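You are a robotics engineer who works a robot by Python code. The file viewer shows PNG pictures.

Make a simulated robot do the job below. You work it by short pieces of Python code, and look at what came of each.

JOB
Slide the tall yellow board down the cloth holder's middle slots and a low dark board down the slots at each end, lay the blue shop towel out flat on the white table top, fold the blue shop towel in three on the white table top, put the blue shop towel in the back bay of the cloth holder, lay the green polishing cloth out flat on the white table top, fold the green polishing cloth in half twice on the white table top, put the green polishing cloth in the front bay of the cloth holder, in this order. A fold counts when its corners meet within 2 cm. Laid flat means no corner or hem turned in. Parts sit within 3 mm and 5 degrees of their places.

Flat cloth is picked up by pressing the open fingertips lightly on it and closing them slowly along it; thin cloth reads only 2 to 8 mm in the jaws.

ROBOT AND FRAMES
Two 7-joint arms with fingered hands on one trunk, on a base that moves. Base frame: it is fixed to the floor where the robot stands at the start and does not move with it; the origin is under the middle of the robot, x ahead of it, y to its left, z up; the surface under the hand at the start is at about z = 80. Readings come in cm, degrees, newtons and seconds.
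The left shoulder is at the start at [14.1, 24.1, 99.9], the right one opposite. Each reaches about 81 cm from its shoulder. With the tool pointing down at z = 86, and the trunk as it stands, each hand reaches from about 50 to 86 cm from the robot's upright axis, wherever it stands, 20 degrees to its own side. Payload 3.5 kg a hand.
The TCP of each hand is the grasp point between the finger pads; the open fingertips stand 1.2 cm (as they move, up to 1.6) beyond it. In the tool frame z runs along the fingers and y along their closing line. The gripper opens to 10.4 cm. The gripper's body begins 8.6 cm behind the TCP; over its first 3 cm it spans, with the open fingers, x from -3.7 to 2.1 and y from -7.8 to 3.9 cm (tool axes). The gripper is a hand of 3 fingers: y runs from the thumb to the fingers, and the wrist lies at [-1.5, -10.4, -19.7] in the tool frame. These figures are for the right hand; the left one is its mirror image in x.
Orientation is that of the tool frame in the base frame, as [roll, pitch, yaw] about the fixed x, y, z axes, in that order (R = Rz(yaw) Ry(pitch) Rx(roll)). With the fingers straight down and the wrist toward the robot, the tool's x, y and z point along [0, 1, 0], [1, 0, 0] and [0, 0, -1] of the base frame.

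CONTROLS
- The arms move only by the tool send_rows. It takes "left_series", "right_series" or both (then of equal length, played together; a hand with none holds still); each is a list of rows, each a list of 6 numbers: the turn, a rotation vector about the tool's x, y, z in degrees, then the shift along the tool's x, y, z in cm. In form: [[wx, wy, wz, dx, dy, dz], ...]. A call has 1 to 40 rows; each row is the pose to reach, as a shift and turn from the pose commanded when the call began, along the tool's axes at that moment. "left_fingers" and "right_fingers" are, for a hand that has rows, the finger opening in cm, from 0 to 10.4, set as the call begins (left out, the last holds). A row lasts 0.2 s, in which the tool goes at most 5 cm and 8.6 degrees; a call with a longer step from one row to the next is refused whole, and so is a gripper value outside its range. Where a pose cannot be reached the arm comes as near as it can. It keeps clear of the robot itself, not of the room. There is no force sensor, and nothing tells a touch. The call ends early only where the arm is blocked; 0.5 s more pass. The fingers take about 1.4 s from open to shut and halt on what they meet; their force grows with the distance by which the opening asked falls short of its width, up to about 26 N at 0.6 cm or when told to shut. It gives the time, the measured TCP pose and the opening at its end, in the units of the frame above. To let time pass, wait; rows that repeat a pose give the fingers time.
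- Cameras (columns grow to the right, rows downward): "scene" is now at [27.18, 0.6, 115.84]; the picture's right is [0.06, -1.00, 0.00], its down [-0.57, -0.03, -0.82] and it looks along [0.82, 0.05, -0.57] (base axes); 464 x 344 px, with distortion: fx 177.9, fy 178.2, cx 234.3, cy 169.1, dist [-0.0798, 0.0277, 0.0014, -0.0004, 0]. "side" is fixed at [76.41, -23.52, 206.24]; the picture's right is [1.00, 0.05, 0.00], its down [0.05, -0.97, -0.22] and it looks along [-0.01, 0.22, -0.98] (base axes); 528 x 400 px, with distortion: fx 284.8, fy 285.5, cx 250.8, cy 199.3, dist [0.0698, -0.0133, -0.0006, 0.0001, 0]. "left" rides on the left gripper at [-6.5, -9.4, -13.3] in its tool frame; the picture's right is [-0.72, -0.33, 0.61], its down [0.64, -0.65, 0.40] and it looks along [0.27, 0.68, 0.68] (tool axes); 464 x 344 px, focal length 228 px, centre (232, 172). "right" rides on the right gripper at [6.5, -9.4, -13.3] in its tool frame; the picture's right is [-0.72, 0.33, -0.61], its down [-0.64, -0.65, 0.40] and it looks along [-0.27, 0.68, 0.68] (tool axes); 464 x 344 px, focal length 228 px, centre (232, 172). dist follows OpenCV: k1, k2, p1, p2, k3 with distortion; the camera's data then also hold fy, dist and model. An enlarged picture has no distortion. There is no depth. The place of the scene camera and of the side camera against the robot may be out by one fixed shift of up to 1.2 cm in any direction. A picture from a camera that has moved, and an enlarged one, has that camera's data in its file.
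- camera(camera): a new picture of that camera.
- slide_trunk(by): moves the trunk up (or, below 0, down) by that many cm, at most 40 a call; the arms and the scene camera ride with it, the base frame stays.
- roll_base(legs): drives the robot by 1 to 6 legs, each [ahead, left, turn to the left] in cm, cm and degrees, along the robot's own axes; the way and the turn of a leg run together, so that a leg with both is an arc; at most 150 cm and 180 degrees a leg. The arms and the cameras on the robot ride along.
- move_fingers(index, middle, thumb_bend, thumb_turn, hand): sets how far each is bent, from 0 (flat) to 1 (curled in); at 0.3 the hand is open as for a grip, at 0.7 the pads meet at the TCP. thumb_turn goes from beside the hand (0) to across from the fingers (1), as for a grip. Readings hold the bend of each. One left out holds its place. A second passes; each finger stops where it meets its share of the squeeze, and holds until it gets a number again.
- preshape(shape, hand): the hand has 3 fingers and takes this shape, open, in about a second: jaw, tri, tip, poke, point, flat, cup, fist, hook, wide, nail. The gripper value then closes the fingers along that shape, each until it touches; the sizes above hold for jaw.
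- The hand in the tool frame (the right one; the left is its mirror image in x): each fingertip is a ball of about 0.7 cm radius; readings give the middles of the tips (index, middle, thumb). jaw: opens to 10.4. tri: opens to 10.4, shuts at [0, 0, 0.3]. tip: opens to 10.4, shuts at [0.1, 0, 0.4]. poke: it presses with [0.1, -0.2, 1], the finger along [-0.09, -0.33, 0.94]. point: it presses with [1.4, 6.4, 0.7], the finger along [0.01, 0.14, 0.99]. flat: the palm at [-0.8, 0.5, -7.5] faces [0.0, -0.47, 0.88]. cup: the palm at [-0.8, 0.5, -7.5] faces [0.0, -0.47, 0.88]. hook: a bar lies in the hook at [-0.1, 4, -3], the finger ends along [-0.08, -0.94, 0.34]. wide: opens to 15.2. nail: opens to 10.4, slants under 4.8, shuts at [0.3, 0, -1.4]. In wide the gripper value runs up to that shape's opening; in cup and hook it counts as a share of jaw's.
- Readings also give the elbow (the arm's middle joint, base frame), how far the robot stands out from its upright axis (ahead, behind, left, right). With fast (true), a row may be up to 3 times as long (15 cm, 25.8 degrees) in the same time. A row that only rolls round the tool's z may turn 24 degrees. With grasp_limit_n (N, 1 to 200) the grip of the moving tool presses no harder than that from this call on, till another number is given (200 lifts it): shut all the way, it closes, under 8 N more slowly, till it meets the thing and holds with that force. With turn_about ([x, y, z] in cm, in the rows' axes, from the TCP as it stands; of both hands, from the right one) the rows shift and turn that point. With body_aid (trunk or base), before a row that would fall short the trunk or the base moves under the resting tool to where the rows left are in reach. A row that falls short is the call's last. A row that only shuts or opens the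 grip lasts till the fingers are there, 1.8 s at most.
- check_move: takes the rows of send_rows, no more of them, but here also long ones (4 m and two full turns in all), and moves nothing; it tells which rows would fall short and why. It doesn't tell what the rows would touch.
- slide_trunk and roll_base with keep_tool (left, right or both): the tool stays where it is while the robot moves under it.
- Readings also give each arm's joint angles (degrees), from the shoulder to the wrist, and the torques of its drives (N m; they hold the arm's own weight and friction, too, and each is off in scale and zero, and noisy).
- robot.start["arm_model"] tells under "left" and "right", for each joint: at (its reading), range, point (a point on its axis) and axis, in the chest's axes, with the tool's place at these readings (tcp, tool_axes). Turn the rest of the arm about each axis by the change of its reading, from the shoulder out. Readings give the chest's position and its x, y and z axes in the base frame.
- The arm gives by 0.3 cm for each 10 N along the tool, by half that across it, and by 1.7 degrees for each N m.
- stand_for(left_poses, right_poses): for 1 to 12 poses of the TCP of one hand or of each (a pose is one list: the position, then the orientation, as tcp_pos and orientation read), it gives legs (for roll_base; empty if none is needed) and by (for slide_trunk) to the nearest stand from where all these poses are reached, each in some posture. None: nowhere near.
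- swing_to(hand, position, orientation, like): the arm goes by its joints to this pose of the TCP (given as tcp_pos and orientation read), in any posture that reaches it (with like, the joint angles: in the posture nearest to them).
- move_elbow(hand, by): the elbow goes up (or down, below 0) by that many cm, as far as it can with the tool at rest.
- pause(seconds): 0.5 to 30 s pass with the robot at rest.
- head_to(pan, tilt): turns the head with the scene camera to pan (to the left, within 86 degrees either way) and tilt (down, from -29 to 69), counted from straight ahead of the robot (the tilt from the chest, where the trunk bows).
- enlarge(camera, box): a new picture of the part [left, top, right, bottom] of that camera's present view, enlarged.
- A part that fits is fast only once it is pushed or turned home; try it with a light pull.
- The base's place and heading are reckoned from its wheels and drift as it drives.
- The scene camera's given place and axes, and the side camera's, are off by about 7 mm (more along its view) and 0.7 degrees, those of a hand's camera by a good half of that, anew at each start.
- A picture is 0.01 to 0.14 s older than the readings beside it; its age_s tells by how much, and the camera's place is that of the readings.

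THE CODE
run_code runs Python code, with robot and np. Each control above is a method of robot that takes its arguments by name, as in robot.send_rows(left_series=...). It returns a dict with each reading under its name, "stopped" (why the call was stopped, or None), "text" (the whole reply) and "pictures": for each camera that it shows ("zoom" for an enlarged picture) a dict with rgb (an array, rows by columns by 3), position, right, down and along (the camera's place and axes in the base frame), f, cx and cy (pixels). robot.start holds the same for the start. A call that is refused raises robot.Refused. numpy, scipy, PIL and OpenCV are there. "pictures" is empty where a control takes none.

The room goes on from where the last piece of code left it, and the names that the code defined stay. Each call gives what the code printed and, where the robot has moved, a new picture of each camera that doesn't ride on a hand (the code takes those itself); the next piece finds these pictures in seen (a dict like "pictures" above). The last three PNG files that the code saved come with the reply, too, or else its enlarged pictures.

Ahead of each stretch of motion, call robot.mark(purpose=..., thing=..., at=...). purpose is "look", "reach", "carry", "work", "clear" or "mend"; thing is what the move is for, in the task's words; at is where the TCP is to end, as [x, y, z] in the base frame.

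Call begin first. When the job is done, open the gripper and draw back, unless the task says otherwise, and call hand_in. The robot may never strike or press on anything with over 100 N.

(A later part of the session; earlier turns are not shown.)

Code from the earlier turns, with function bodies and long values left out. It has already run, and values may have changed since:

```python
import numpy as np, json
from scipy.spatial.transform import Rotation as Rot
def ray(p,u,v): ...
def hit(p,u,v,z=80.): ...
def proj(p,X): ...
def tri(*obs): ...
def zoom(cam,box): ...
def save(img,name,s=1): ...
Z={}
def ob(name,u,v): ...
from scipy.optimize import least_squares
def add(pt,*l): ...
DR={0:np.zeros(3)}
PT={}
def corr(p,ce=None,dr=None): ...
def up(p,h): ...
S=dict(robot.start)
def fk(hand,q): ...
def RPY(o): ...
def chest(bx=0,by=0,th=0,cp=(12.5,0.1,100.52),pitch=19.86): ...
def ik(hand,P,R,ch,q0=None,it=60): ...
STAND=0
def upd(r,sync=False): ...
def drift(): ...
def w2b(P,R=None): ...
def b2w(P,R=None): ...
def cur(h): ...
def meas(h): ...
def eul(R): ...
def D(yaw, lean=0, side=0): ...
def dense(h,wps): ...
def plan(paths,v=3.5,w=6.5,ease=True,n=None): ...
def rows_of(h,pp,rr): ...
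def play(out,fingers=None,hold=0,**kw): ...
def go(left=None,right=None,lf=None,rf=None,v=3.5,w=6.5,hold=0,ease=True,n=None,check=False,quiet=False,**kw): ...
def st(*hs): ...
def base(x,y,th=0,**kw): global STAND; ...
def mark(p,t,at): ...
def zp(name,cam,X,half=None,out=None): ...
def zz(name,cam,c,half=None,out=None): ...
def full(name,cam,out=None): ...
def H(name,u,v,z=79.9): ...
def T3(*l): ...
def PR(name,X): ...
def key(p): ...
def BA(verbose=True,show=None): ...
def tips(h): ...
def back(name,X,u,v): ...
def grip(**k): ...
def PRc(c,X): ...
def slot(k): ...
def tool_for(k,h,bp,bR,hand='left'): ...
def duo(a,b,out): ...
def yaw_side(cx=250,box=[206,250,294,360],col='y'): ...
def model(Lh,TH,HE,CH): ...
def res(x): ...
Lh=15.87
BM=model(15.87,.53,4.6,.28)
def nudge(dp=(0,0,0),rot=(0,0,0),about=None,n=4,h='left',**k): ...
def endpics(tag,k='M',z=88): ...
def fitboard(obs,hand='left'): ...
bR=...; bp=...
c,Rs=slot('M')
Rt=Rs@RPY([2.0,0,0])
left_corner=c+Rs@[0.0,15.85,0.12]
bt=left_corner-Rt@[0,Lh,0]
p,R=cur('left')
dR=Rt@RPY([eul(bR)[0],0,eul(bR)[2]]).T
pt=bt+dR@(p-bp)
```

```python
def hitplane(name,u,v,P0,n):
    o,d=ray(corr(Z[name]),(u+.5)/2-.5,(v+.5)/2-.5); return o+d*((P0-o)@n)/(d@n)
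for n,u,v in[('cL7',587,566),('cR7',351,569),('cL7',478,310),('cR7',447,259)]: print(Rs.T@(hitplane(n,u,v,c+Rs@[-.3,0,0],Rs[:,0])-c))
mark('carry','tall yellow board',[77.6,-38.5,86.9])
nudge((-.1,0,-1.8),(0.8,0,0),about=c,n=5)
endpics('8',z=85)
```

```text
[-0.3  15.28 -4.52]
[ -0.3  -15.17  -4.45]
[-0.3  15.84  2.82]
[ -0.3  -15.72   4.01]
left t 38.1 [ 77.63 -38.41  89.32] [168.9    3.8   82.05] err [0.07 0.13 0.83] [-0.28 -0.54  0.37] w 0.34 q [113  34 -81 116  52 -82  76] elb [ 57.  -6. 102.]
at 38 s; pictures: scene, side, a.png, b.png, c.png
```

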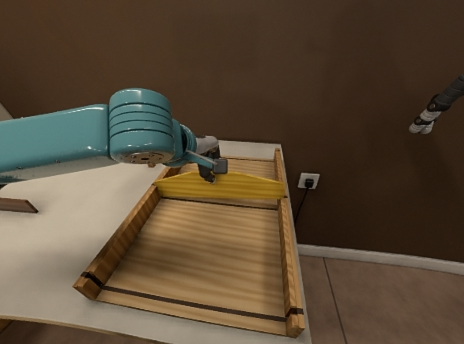

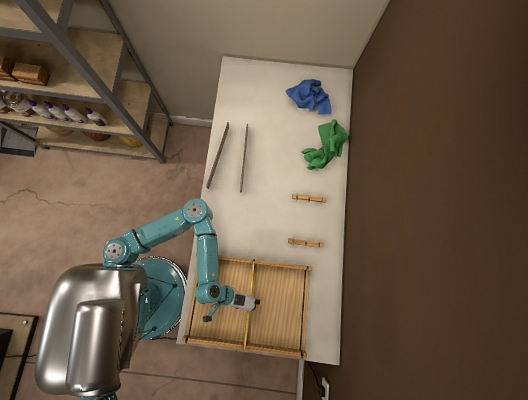

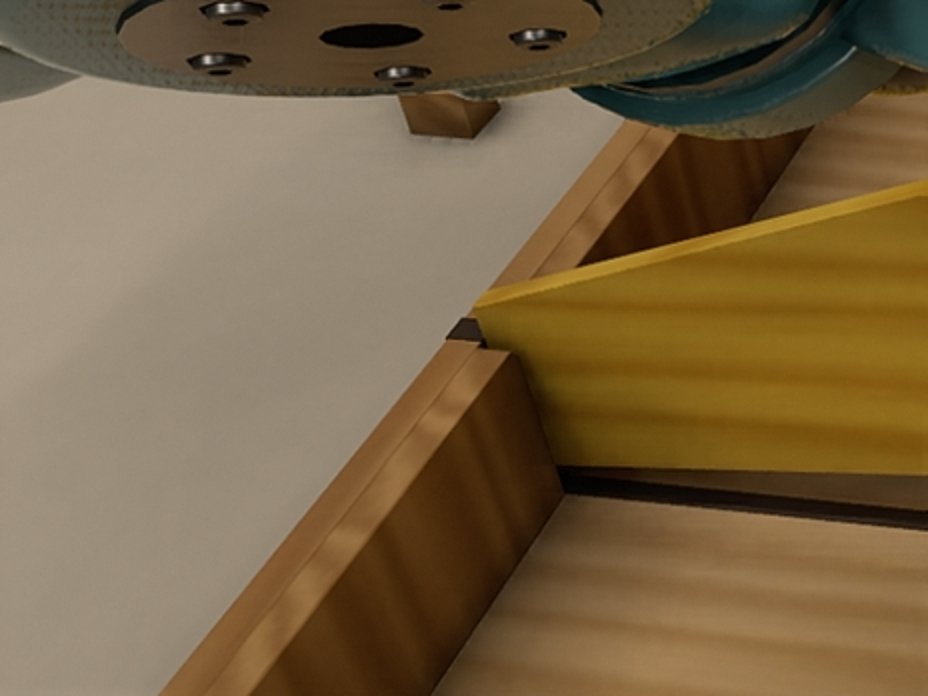

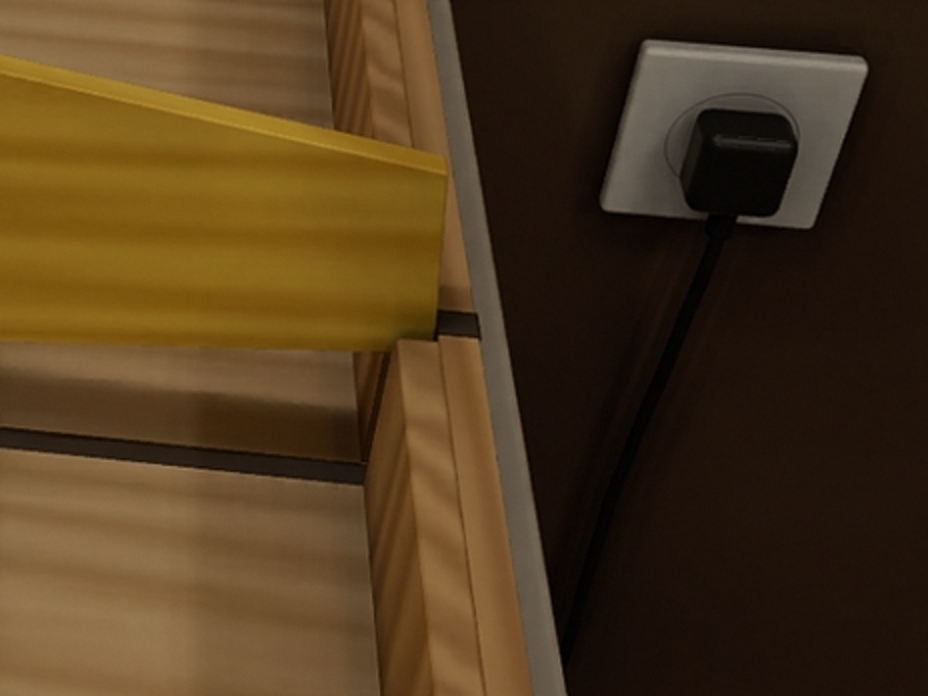

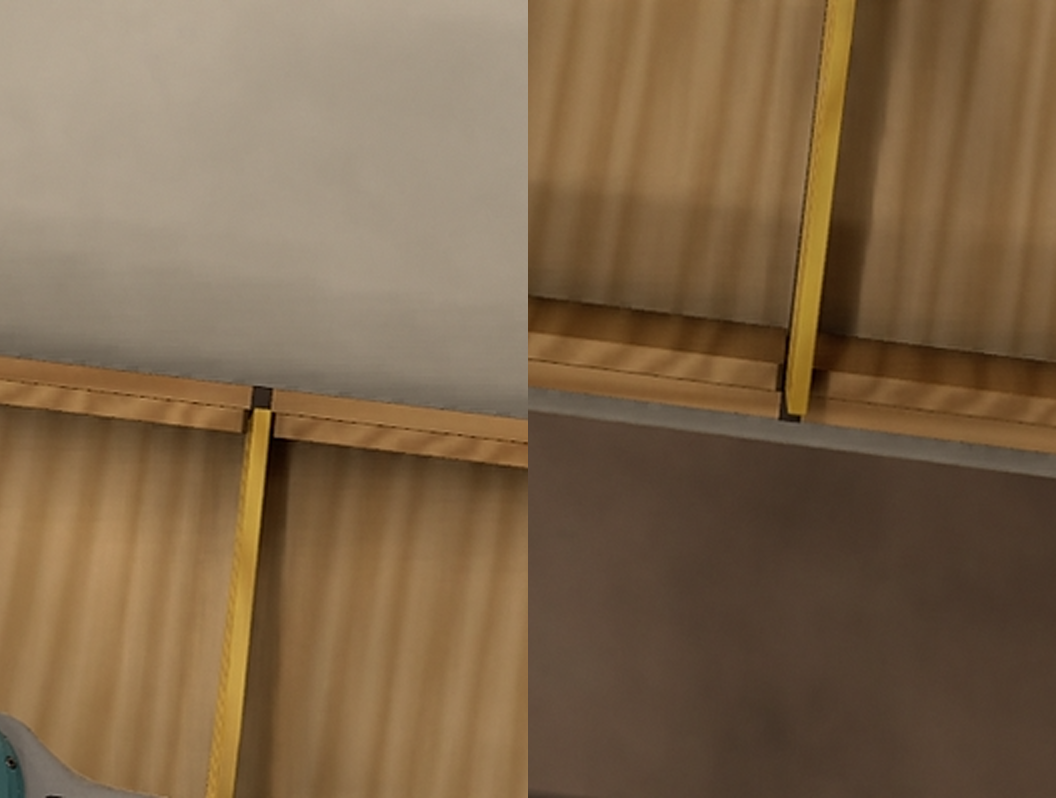

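```python
mark('mend','tall yellow board',[77.5,-38.4,89.4])
nudge((-.05,0.05,.85),n=3,quiet=True)
grip(left=2.2)
st('left')
endpics('9',z=85)
```

```text
grip {'left': (2.23, [[-0.57, 1.87, 0.4], [1.19, 1.9, 0.4], [0.04, -1.83, 0.27]])}
left t 40.2 [ 77.47 -38.52  89.32] [169.3    3.7   81.95] err [-0.04 -0.03 -0.02] [-0.13 -0.16  0.24] w 2.23 q [114  34 -81 116  53 -82  76] elb [ 58.  -7. 102.]
at 40 s; pictures: scene, side, a.png, b.png, c.png
```

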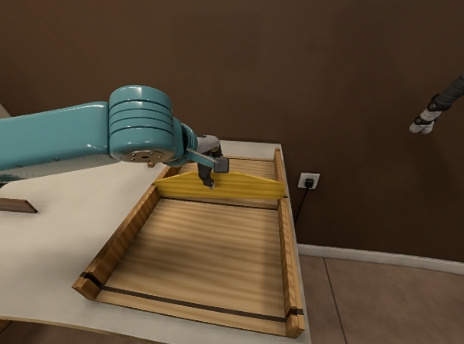

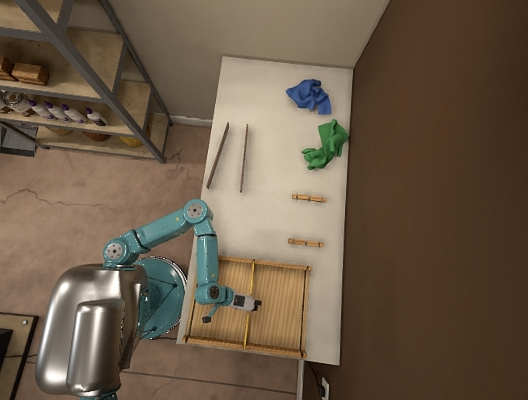

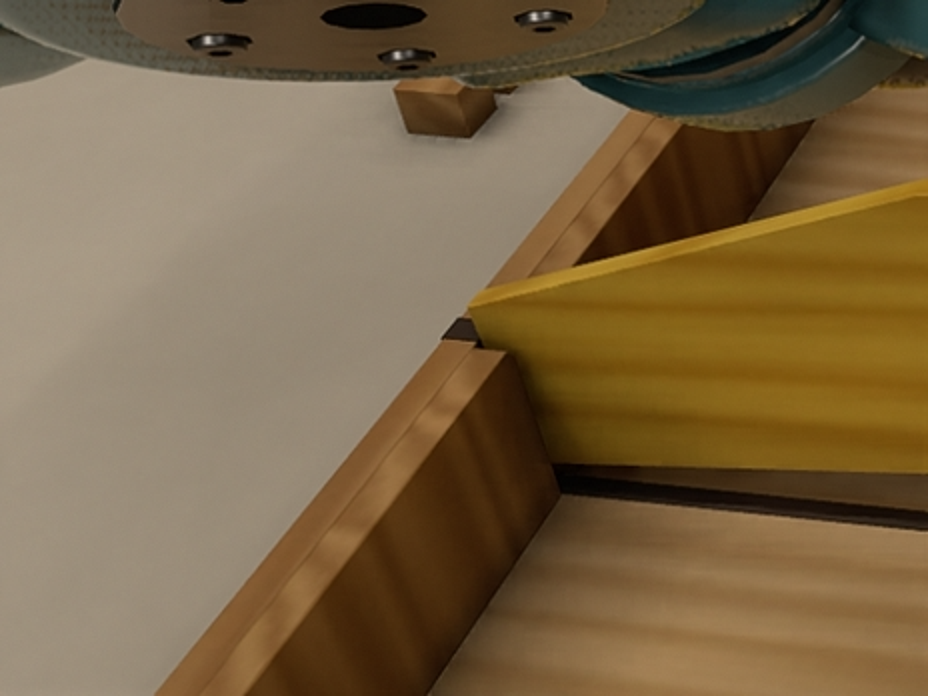

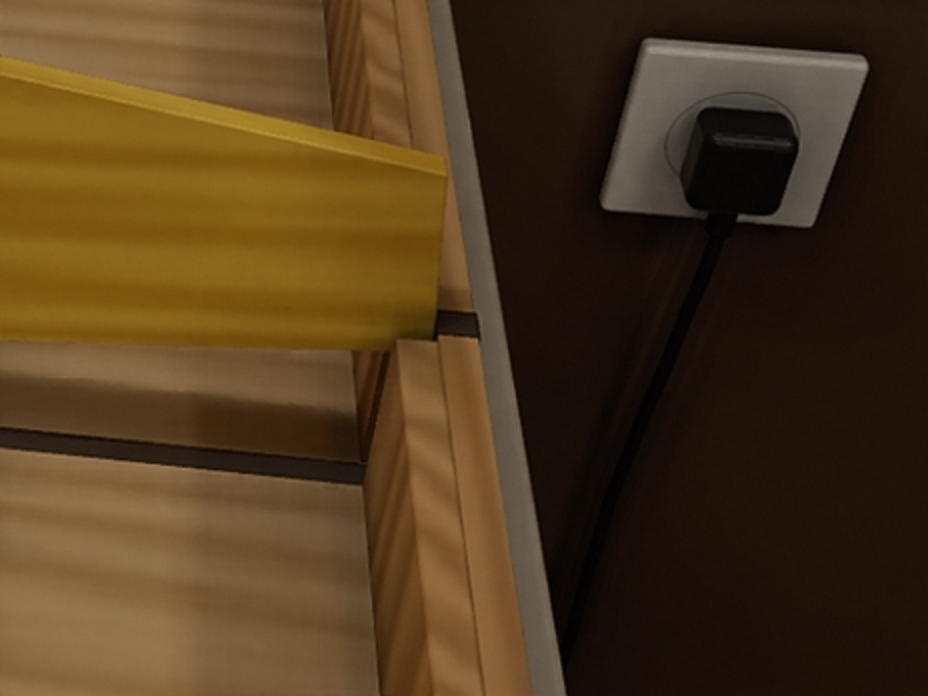

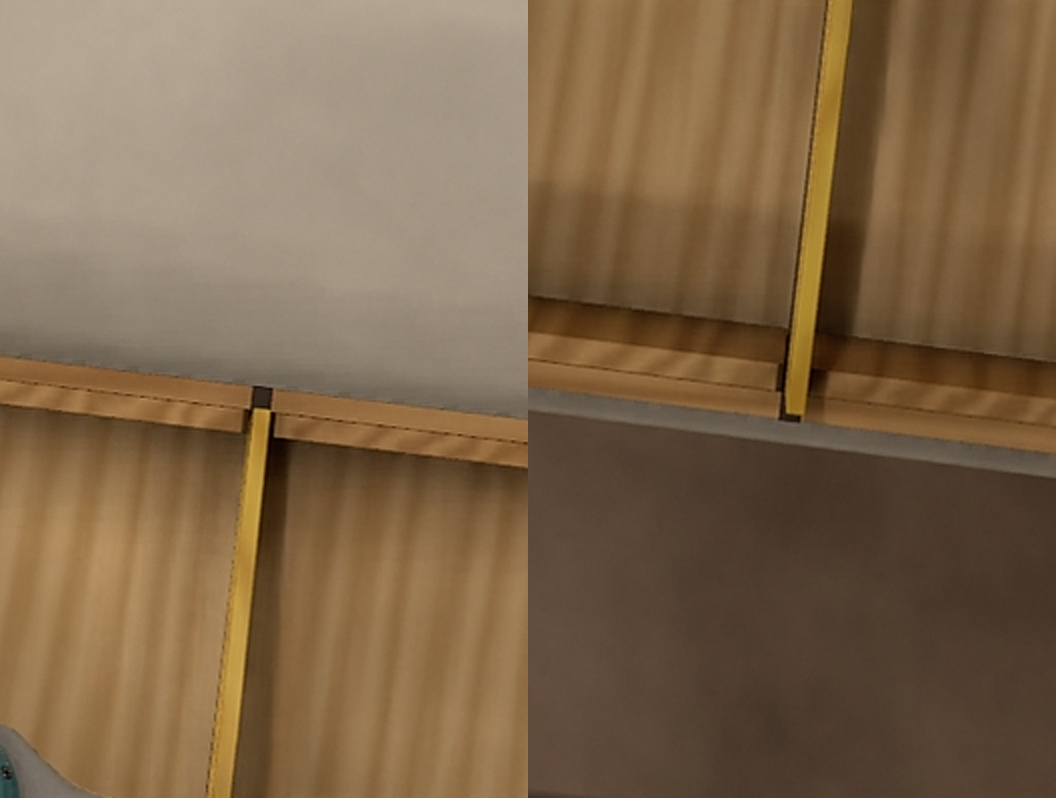

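```python
P1=c+Rs@[-.02,-10.5,3.5]; R1=D(86,3)
print(eul(R1),P1)
wp=[(c+Rs@[-.02,-5,4.4],D(84.5,7)),(P1,R1)]
r=go(left=wp+[(P1-[0,0,3.3],R1)],check=True)
if 'every row' in r['text']:
    mark('mend','tall yellow board',P1)
    go(left=wp,v=2.5)
    grip(left=0,lim=11)
    mark('work','tall yellow board',P1-[0,0,3.3])
    nudge((0,0,-3.2),n=7)
endpics('10',z=85)
```

```text
[177.   0.  86.] [ 76.81 -49.15  88.97]
check 5 every row is in reach
left fingertips at the last pose, as now bent (base frame): [[78.5, -49.3, 85.4], [78.7, -47.7, 85.4], [75.0, -48.5, 85.3]]
left t 41.9 [ 76.91 -49.12  89.07] [176.9   -0.2   86.15] err [0.1  0.04 0.1 ] [ 0.19 -0.11  0.15] w 2.28 q [117  10 -82  96  58 -92  79] elb [ 61. -19. 104.]
grip {'left': (0.35, [[-0.63, 0.83, 0.39], [1.1, 0.93, 0.42], [-0.03, -0.8, 0.16]])}
left t 45.2 [ 76.88 -49.16  85.97] [176.8   -0.2   86.05] err [ 0.07 -0.    0.2 ] [ 0.19 -0.21  0.05] w 0.35 q [115  10 -86  97  56 -89  82] elb [ 61. -19. 102.]
at 45 s; pictures: scene, side, a.png, b.png, c.png
```

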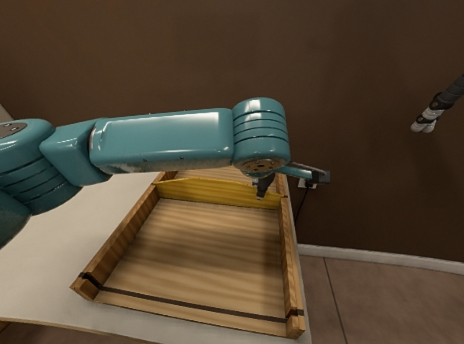

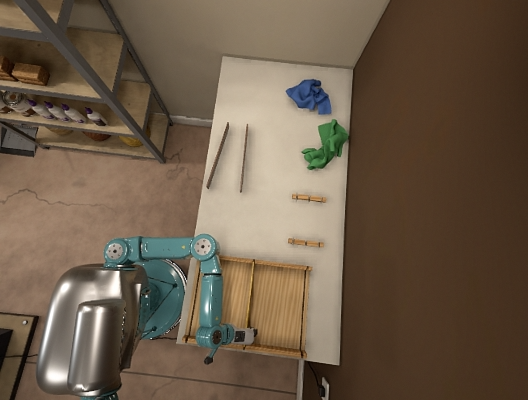

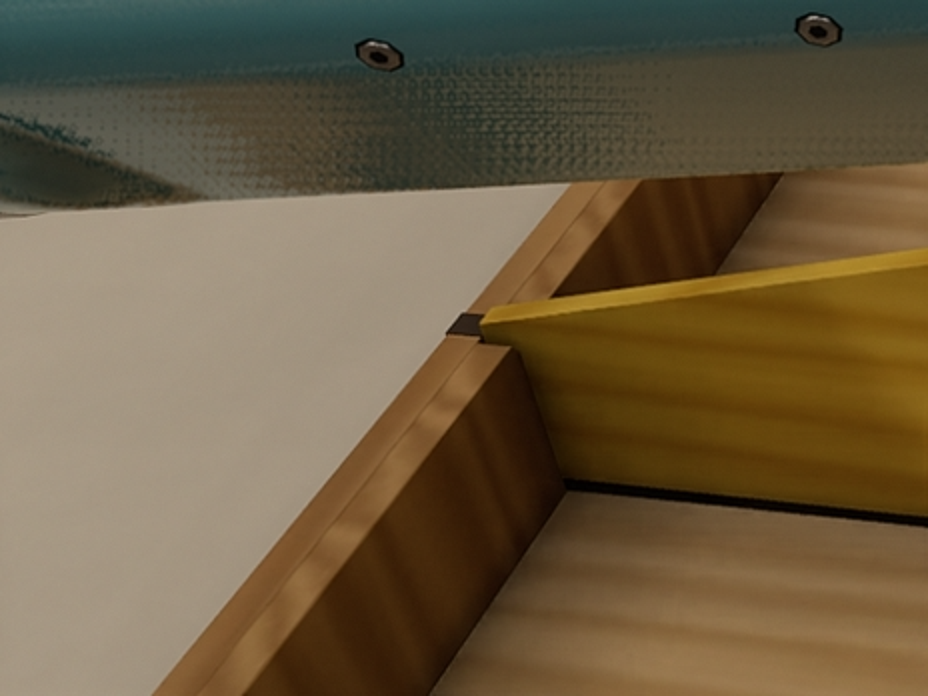

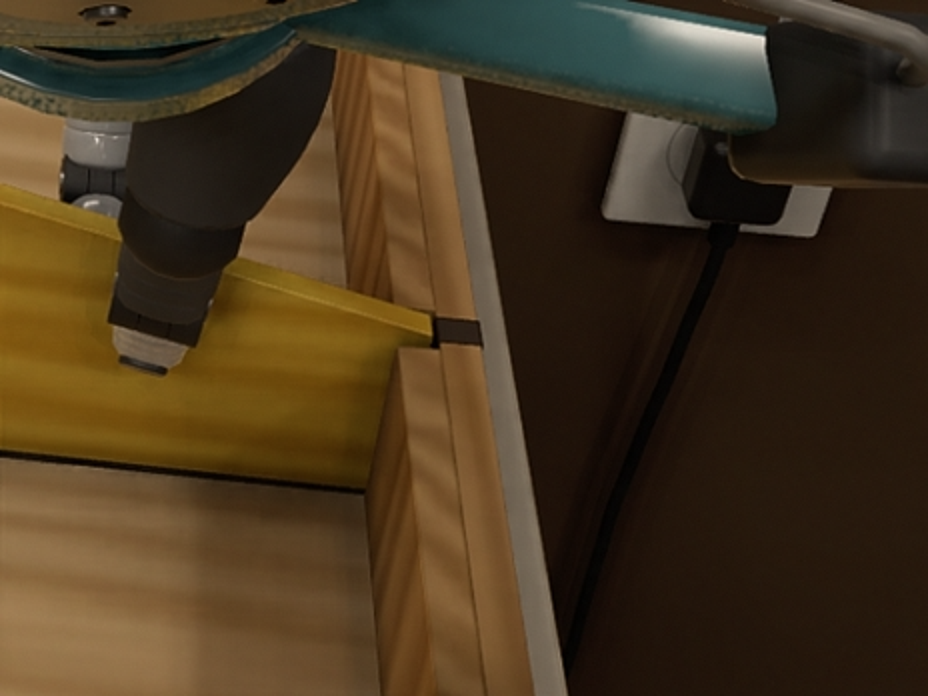

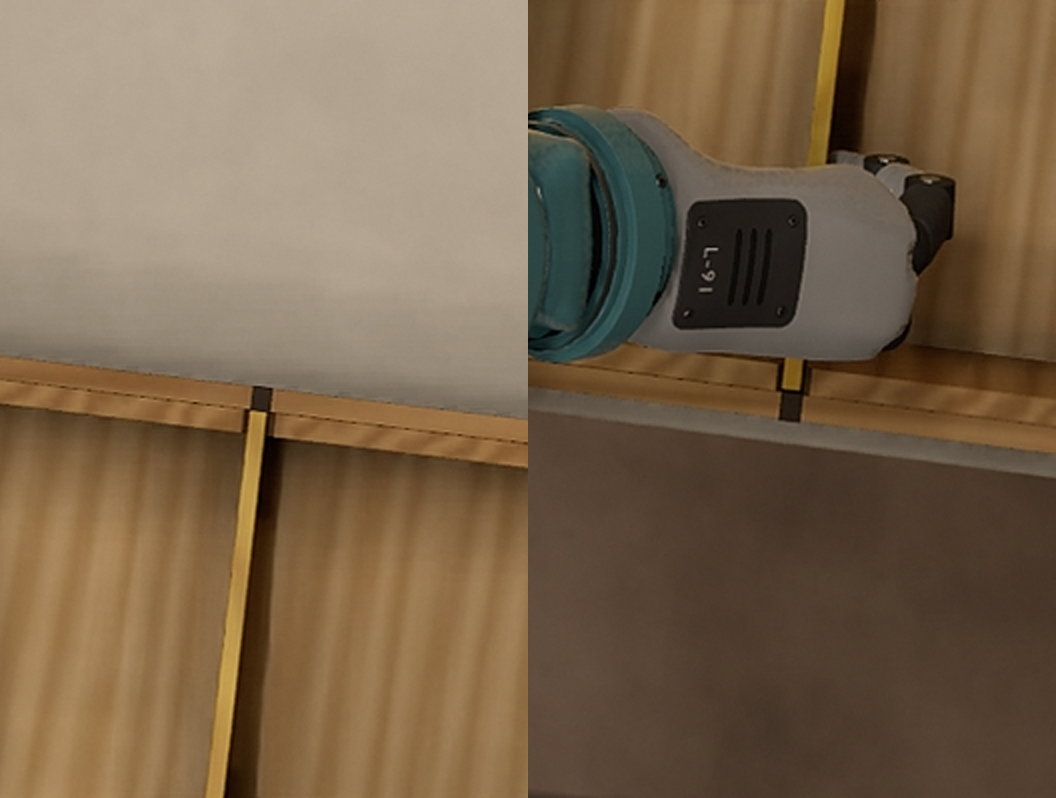

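```python
mark('clear','tall yellow board',[75,-33,99])
grip(left=3.0)
p,R=cur('left')
go(left=[(p+[0,0.3,5],R),([75.5,-43,97],D(87)),([73,-31,99],D(88))],v=3.5)
endpics('11',z=85)
def pair(C,yaw,z,s=11.3):
    u=np.array([np.cos(np.radians(yaw)),np.sin(np.radians(yaw)),0]); C=np.r_[C[:2],z]
    return C+s*u,C-s*u
D2c=(PT['D2L']+PT['D2R'])/2;D1c=(PT['D1L']+PT['D1R'])/2
def yawof(a,b): d=PT[a]-PT[b]; return np.degrees(np.arctan2(d[1],d[0]))
for nm,C,yaw,z in[('D2',D2c,yawof('D2L','D2R'),83),('D1',D1c,yawof('D1L','D1R'),83),('B',slot('B')[0],86,84),('F',slot('F')[0],86,84)]:
    l,r_=pair(C,yaw,z); print(nm,l,r_,yaw)
    for bx,by in {'D2':[(15,10),(15,18),(20,15),(10,15)],'D1':[(5,10),(8,15),(2,12),(10,18)],'B':[(22,-40),(25,-40),(27,-40)],'F':[(0,-37),(-4,-37),(4,-37)]}[nm]:
        o=[]
        for h,P in(('left',l),('right',r_)):
            for dz in(0,9):
                q,e,el=ik(h,P+[0,0,dz],D(yaw),chest(bx,by),q0=[115,40,-70,95,70,-85,50]); o.append((h[0],round(e,1),q.round().astype(int).tolist()))
        print('  ',bx,by,o)
```

```text
grip {'left': (2.93, [[-0.57, 2.25, 0.39], [1.12, 2.15, 0.44], [0.04, -2.28, 0.22]])}
left t 48.9 [ 73.06 -30.95  99.05] [179.7    0.    87.95] err [0.06 0.05 0.05] [-0.01 -0.3  -0.05] w 2.98 q [ 124   39  -69  112   76 -101   66] elb [ 55.  -4. 107.]
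D2 [72.74 34.49 83.  ] [71.77 11.91 83.  ] 87.52512902574759
   15 10 [('l', np.float64(0.0), [102, 61, -75, 122, 60, -79, 59]), ('l', np.float64(0.0), [113, 58, -69, 117, 71, -89, 54]), ('r', np.float64(0.0), [109, 11, -84, 103, 53, -98, 90]), ('r', np.float64(0.0), [119, 10, -77, 99, 63, -102, 86])]
   15 18 [('l', np.float64(0.0), [105, 47, -78, 121, 56, -86, 70]), ('l', np.float64(0.0), [115, 44, -72, 116, 68, -94, 66]), ('r', np.float64(0.0), [108, 26, -82, 115, 54, -96, 86]), ('r', np.float64(0.0), [118, 24, -76, 110, 65, -101, 82])]
   20 15 [('l', np.float64(0.0), [104, 56, -76, 133, 58, -88, 73]), ('l', np.float64(0.0), [115, 53, -69, 128, 72, -96, 69]), ('r', np.float64(0.0), [108, 20, -83, 121, 55, -103, 97]), ('r', np.float64(0.0), [119, 19, -75, 117, 68, -107, 93])]
   10 15 [('l', np.float64(0.0), [104, 47, -77, 110, 57, -80, 60]), ('l', np.float64(0.0), [114, 45, -72, 105, 67, -88, 55]), ('r', np.float64(0.0), [108, 19, -83, 99, 53, -91, 80]), ('r', np.float64(0.0), [118, 17, -77, 95, 62, -97, 75])]
D1 [62.99 34.85 83.  ] [57.71 12.87 83.  ] 76.507835071854
   5 10 [('l', np.float64(0.0), [100, 63, -73, 120, 65, -72, 44]), ('l', np.float64(0.0), [111, 60, -67, 115, 76, -83, 40]), ('r', np.float64(0.0), [109, 5, -84, 106, 56, -109, 107]), ('r', np.float64(0.0), [120, 4, -77, 102, 66, -113, 102])]
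   8 15 [('l', np.float64(0.0), [102, 58, -74, 127, 62, -78, 56]), ('l', np.float64(0.0), [112, 55, -68, 122, 75, -87, 52]), ('r', np.float64(0.0), [109, 14, -83, 121, 58, -113, 111]), ('r', np.float64(0.0), [121, 13, -76, 116, 71, -115, 108])]
   2 12 [('l', np.float64(0.0), [101, 56, -74, 113, 64, -73, 44]), ('l', np.float64(0.0), [111, 53, -69, 108, 74, -83, 40]), ('r', np.float64(0.0), [109, 9, -84, 104, 54, -106, 101]), ('r', np.float64(0.0), [119, 8, -78, 99, 64, -110, 97])]
   10 18 [('l', np.float64(0.0), [103, 54, -75, 131, 60, -82, 63]), ('l', np.float64(0.0), [114, 51, -68, 126, 74, -90, 60]), ('r', np.float64(0.0), [108, 19, -82, 129, 60, -115, 114]), ('r', np.float64(0.0), [122, 19, -76, 124, 75, -115, 111])]
B [100.5  -28.97  84.  ] [ 98.92 -51.52  84.  ] 86
   22 -40 [('l', np.float64(0.0), [109, 12, -78, 50, 60, -68, 36]), ('l', np.float64(0.0), [118, 8, -75, 41, 65, -74, 29]), ('r', np.float64(0.0), [109, 15, -79, 58, 56, -73, 49]), ('r', np.float64(0.0), [118, 12, -76, 51, 62, -79, 43])]
   25 -40 [('l', np.float64(0.0), [108, 18, -78, 65, 59, -72, 44]), ('l', np.float64(0.0), [117, 15, -75, 58, 64, -79, 38]), ('r', np.float64(0.0), [108, 20, -80, 71, 55, -77, 56]), ('r', np.float64(0.0), [117, 17, -76, 65, 61, -84, 50])]
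   27 -40 [('l', np.float64(0.0), [108, 22, -79, 73, 58, -74, 48]), ('l', np.float64(0.0), [117, 19, -75, 67, 64, -81, 43]), ('r', np.float64(0.0), [108, 23, -80, 78, 55, -79, 59]), ('r', np.float64(0.0), [117, 20, -76, 73, 61, -86, 54])]
F [ 56.21 -25.85  84.  ] [ 54.63 -48.39  84.  ] 86
   0 -37 [('l', np.float64(0.0), [107, 38, -79, 121, 57, -91, 76]), ('l', np.float64(0.0), [117, 35, -72, 116, 69, -97, 72]), ('r', np.float64(0.0), [108, 36, -80, 124, 56, -98, 87]), ('r', np.float64(0.0), [118, 34, -73, 119, 69, -103, 82])]
   -4 -37 [('l', np.float64(0.0), [107, 35, -79, 112, 56, -87, 70]), ('l', np.float64(0.0), [117, 33, -74, 107, 67, -94, 66]), ('r', np.float64(0.0), [108, 35, -80, 115, 55, -94, 80]), ('r', np.float64(0.0), [118, 33, -74, 110, 66, -100, 76])]
   4 -37 [('l', np.float64(0.0), [107, 39, -79, 130, 58, -95, 83]), ('l', np.float64(0.0), [118, 37, -71, 124, 72, -101, 78]), ('r', np.float64(0.0), [108, 37, -79, 133, 58, -102, 93]), ('r', np.float64(0.0), [119, 35, -71, 127, 73, -107, 89])]
at 49 s; pictures: scene, side, a.png, b.png, c.png
```

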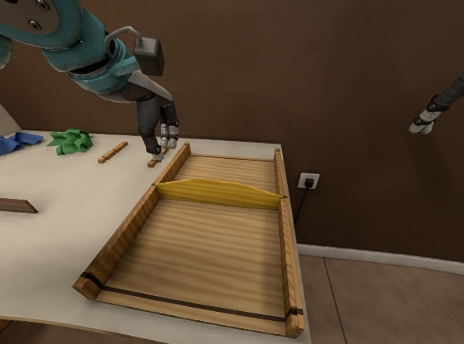

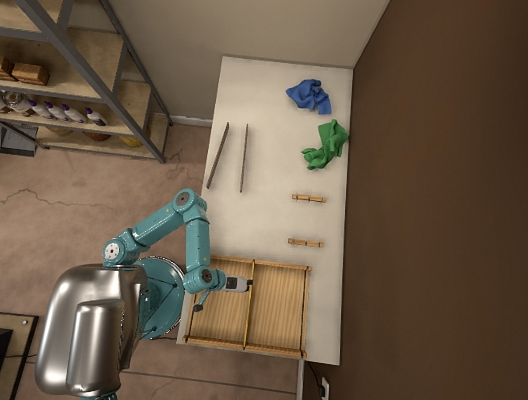

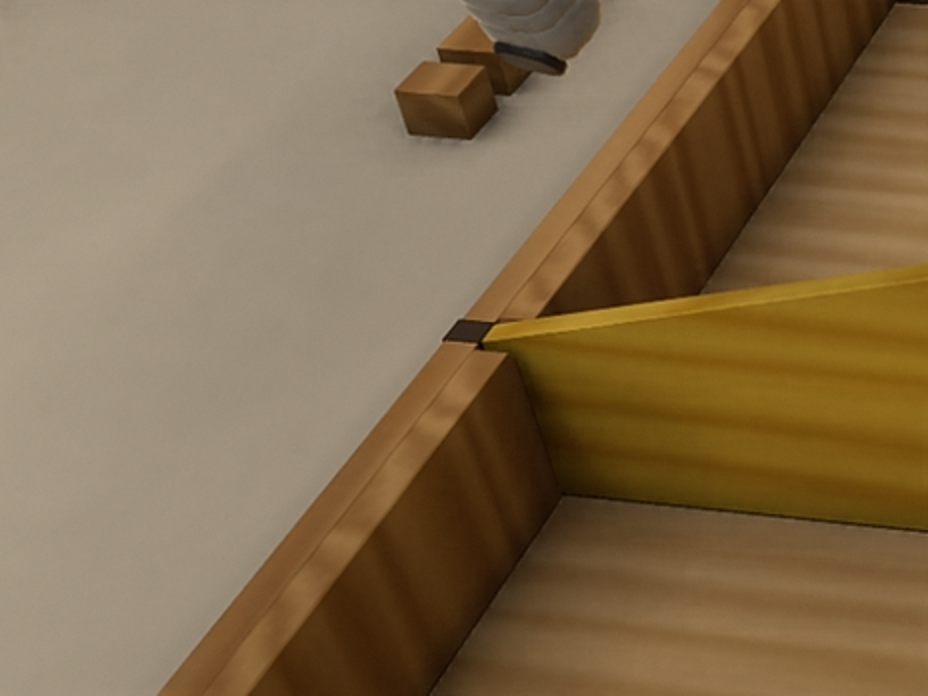

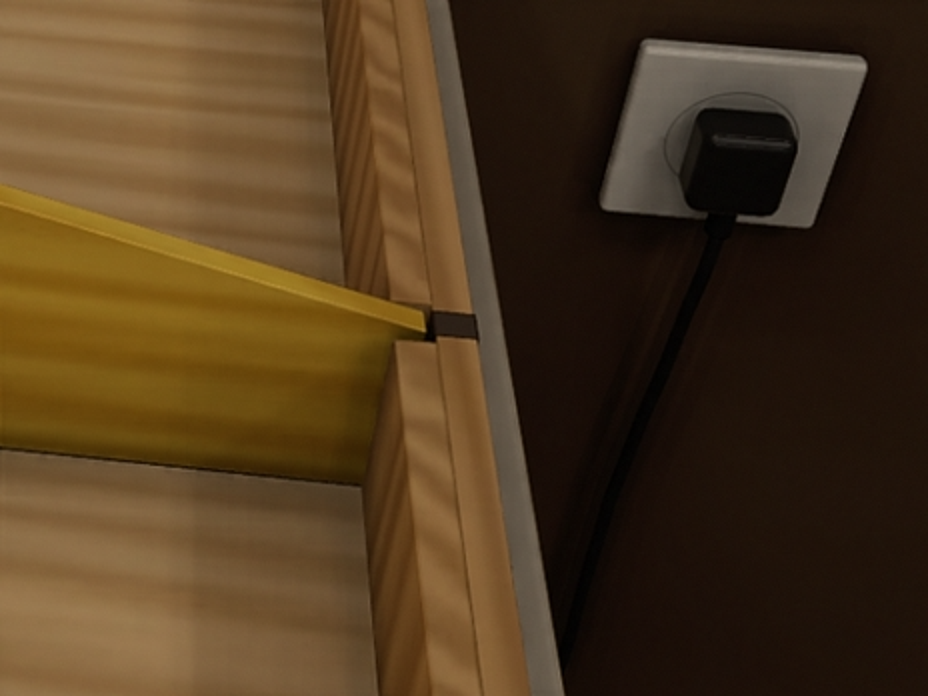

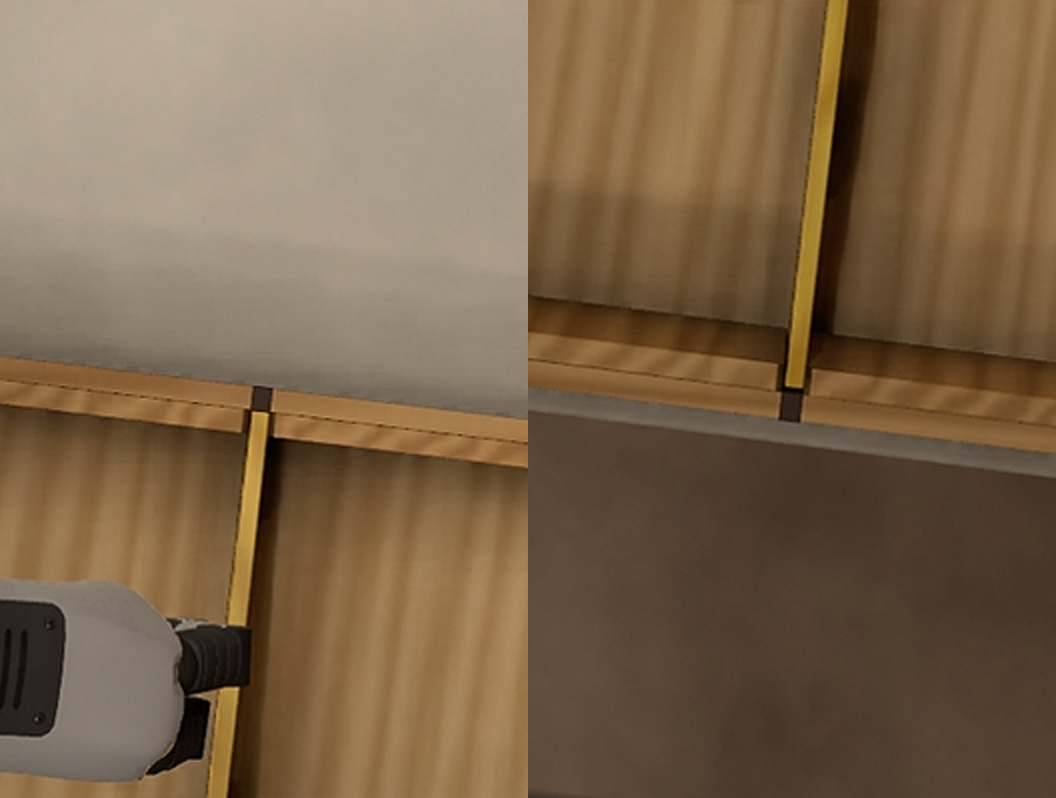

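```python
b0=np.array([S['robot x, y, heading'][0],S['robot x, y, heading'][1],0])
def rel(P,bx,by): return b2w(np.array(P)-[bx,by,0]+b0)
for nm,C,yaw,z,bx,by in[('D2',D2c,87.5,83,14,13),('D1',D1c,76.5,83,4,12),('B',slot('B')[0],86,84,25,-40),('F',slot('F')[0],86,84,-2,-37)]:
    l,r_=pair(C,yaw,z); print(nm)
    go(left=[(rel(l+[0,0,9],bx,by),D(yaw)),(rel(l,bx,by),D(yaw))],right=[(rel(r_+[0,0,9],bx,by),D(yaw)),(rel(r_,bx,by),D(yaw))],check=True)
```

```text
D2
check 14 every row is in reach
left fingertips at the last pose, as now bent (base frame): [[78.6, -24.4, 82.6], [78.7, -22.7, 82.6], [74.2, -23.6, 82.7]]
right fingertips at the last pose, as now bent (base frame): [[81.2, -45.8, 82.8], [81.2, -47.5, 82.7], [69.4, -45.9, 82.9]]
D1
check 14 every row is in reach
left fingertips at the last pose, as now bent (base frame): [[78.7, -23.4, 82.6], [79.1, -21.7, 82.6], [74.5, -21.8, 82.7]]
right fingertips at the last pose, as now bent (base frame): [[77.1, -45.0, 82.8], [76.8, -46.6, 82.7], [65.5, -42.8, 82.9]]
B
check 14 every row is in reach
left fingertips at the last pose, as now bent (base frame): [[95.3, -34.8, 83.7], [95.5, -33.2, 83.7], [91.0, -34.0, 83.7]]
right fingertips at the last pose, as now bent (base frame): [[97.3, -56.4, 83.7], [97.3, -58.1, 83.6], [85.6, -56.2, 83.9]]
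F
check 11 every row is in reach
left fingertips at the last pose, as now bent (base frame): [[78.1, -34.8, 83.6], [78.2, -33.1, 83.6], [73.7, -33.9, 83.7]]
right fingertips at the last pose, as now bent (base frame): [[80.0, -56.3, 83.8], [80.0, -58.0, 83.7], [68.3, -56.1, 83.9]]
at 49 s; pictures: scene, side
```

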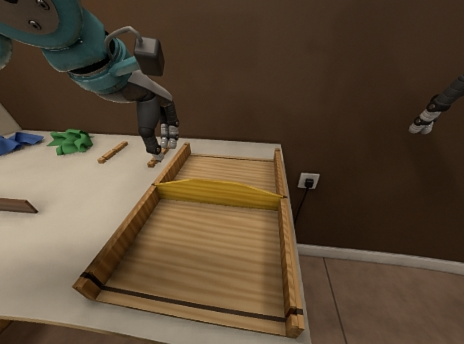

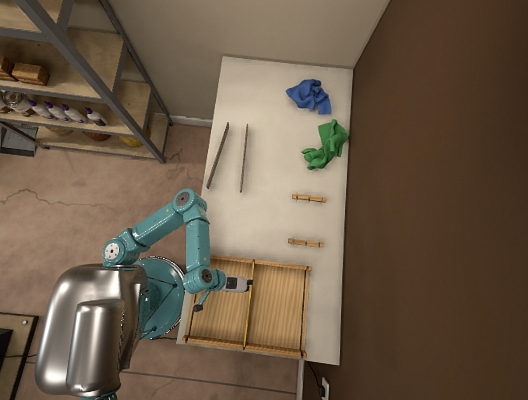

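```python
mark('reach','low dark board',[72.7,34.5,83])
base(15,13); st()
zp('d1','scene',PT['D2L'],out='a.png');zp('d2','scene',PT['D2R'],out='b.png');zp('d3','scene',(PT['LF']+PT['LM'])/2,half=60,out='c.png')
for n,ks in dict(d1=['D2L','D1L'],d2=['D2R'],d3=['LF','LM','LB']).items(): print(n,[(k,PR(n,PT[k])[0]) for k in ks])
```

```text
base [14.53, 13.85, -0.1] chest [26.76, 13.98, 100.59]
left t 52.5 [70.69 28.07 99.03] [179.9   -0.2   87.65] err [0. 0. 0.] [0. 0. 0.] w 2.98 q [ 124   39  -69  112   76 -101   66] elb [ 53.  55. 107.]
right t 52.5 [ 65.73 -14.38 104.05] [180.    -0.1   89.85] err [0. 0. 0.] [0. 0. 0.] w 10.33 q [ 115   54  -44  115   81 -115   51] elb [ 48. -33. 104.]
d1 [('D2L', array([483.34, 348.63])), ('D1L', array([214.3 , 702.63]))]
d2 [('D2R', array([460.38, 346.71]))]
d3 [('LF', array([961.42, 808.28])), ('LM', array([315.76,  83.43])), ('LB', array([  47.66, -217.49]))]
at 53 s; pictures: scene, side, a.png, b.png, c.png
```

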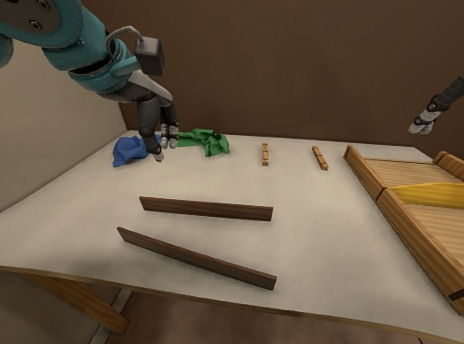

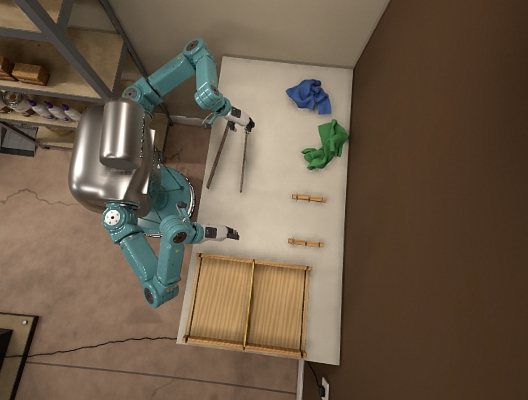

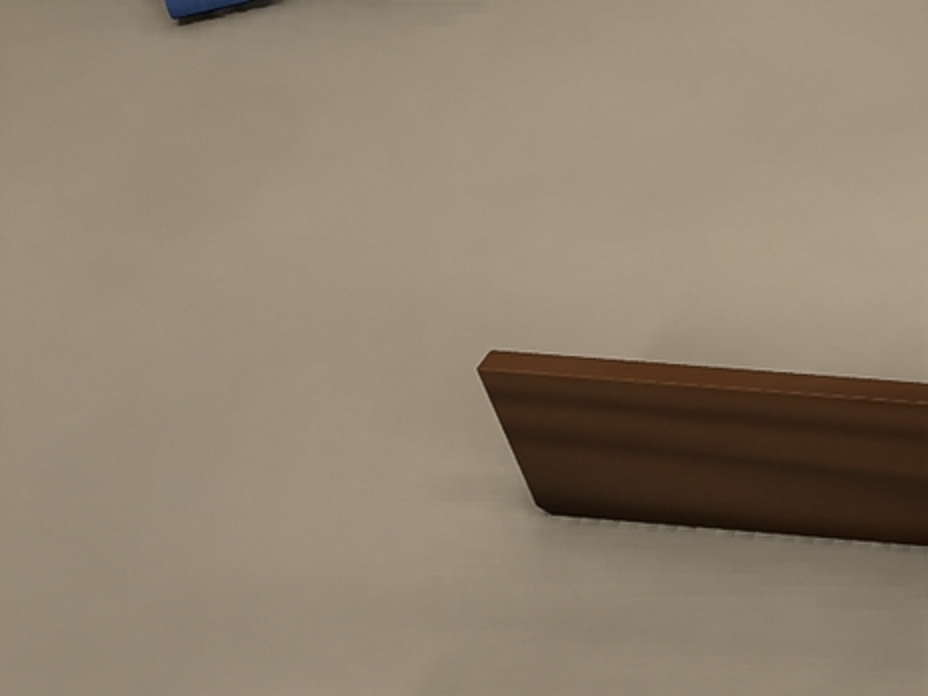

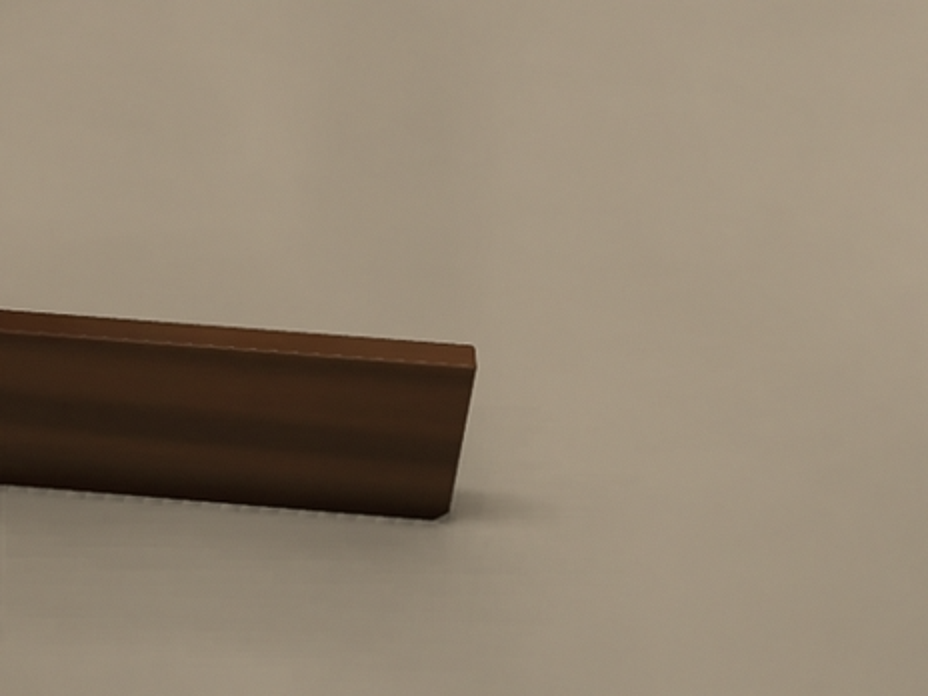

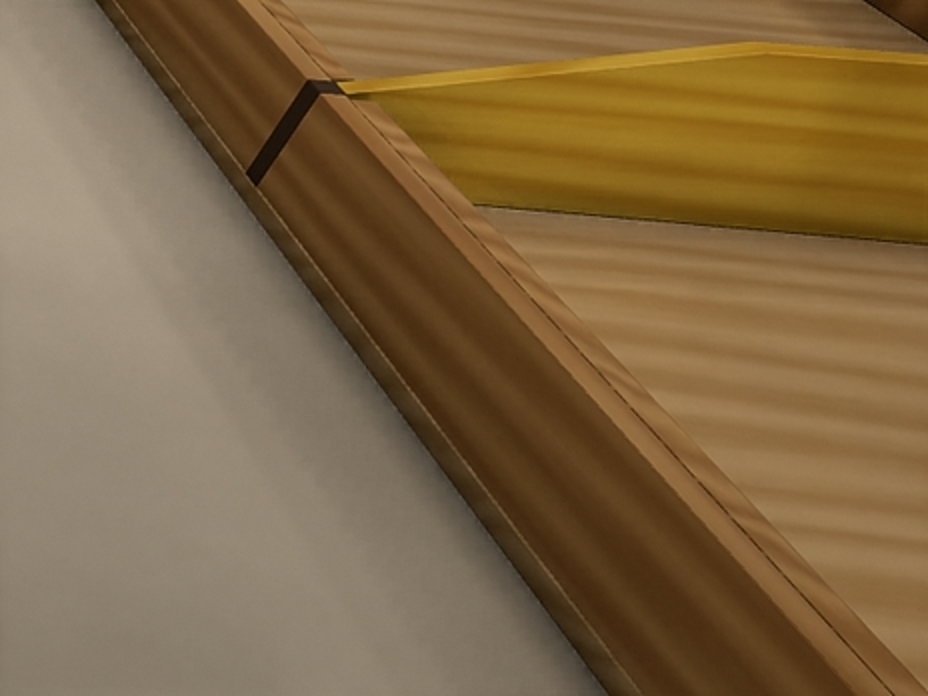

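```python
def fixdrift(obs):
    def res(d): return np.concatenate([PRc(corr(Z[n],dr=d),PT[k])-[u,v] for k,n,u,v in obs]+[(d-DR[STAND])/1.0])
    s=least_squares(res,DR[STAND].copy()); DR[STAND]=s.x; print('drift',s.x,s.fun.round(1))
fixdrift([('D2L','d1',485,360),('D2R','d2',475,356),('LM','d3',326,86.5)])
yaw=yawof('D2L','D2R'); l,r_=pair(D2c,yaw,83.2)
up_=lambda P,h:np.array(P)+[0,0,h]
mark('reach','low dark board',l)
go(left=[(up_(l,8)+[-.3,-1,0],D(yaw)),(up_(l,4),D(yaw)),(l,D(yaw))],right=[(up_(r_,9)+[-.6,-3,0],D(yaw)),(up_(r_,4),D(yaw)),(r_,D(yaw))],lf=2.6,rf=2.6,v=3)
full('l9','left',out='a.png');full('r9','right',out='b.png'); zp('d4','scene',D2c,half=90,out='c.png')
```

```text
drift [ 0.4  -0.26 -0.22] [ 1.   0.3 -0.5  0.8 -0.8  0.1  0.2  0.3 -0.2]
left t 56.0 [72.77 34.52 83.14] [179.9   -0.2   87.48] err [ 0.03  0.03 -0.06] [ 0.2  -0.11 -0.05] w 2.47 q [103  54 -76 122  57 -83  64] elb [49. 61. 98.]
right t 56.0 [71.74 11.91 83.23] [179.7    0.2   87.88] err [-0.03 -0.    0.03] [-0.21 -0.29  0.35] w 2.54 q [112  18 -87 108  56 -94  90] elb [ 58. -17. 102.]
at 56 s; pictures: scene, side, a.png, b.png, c.png
```

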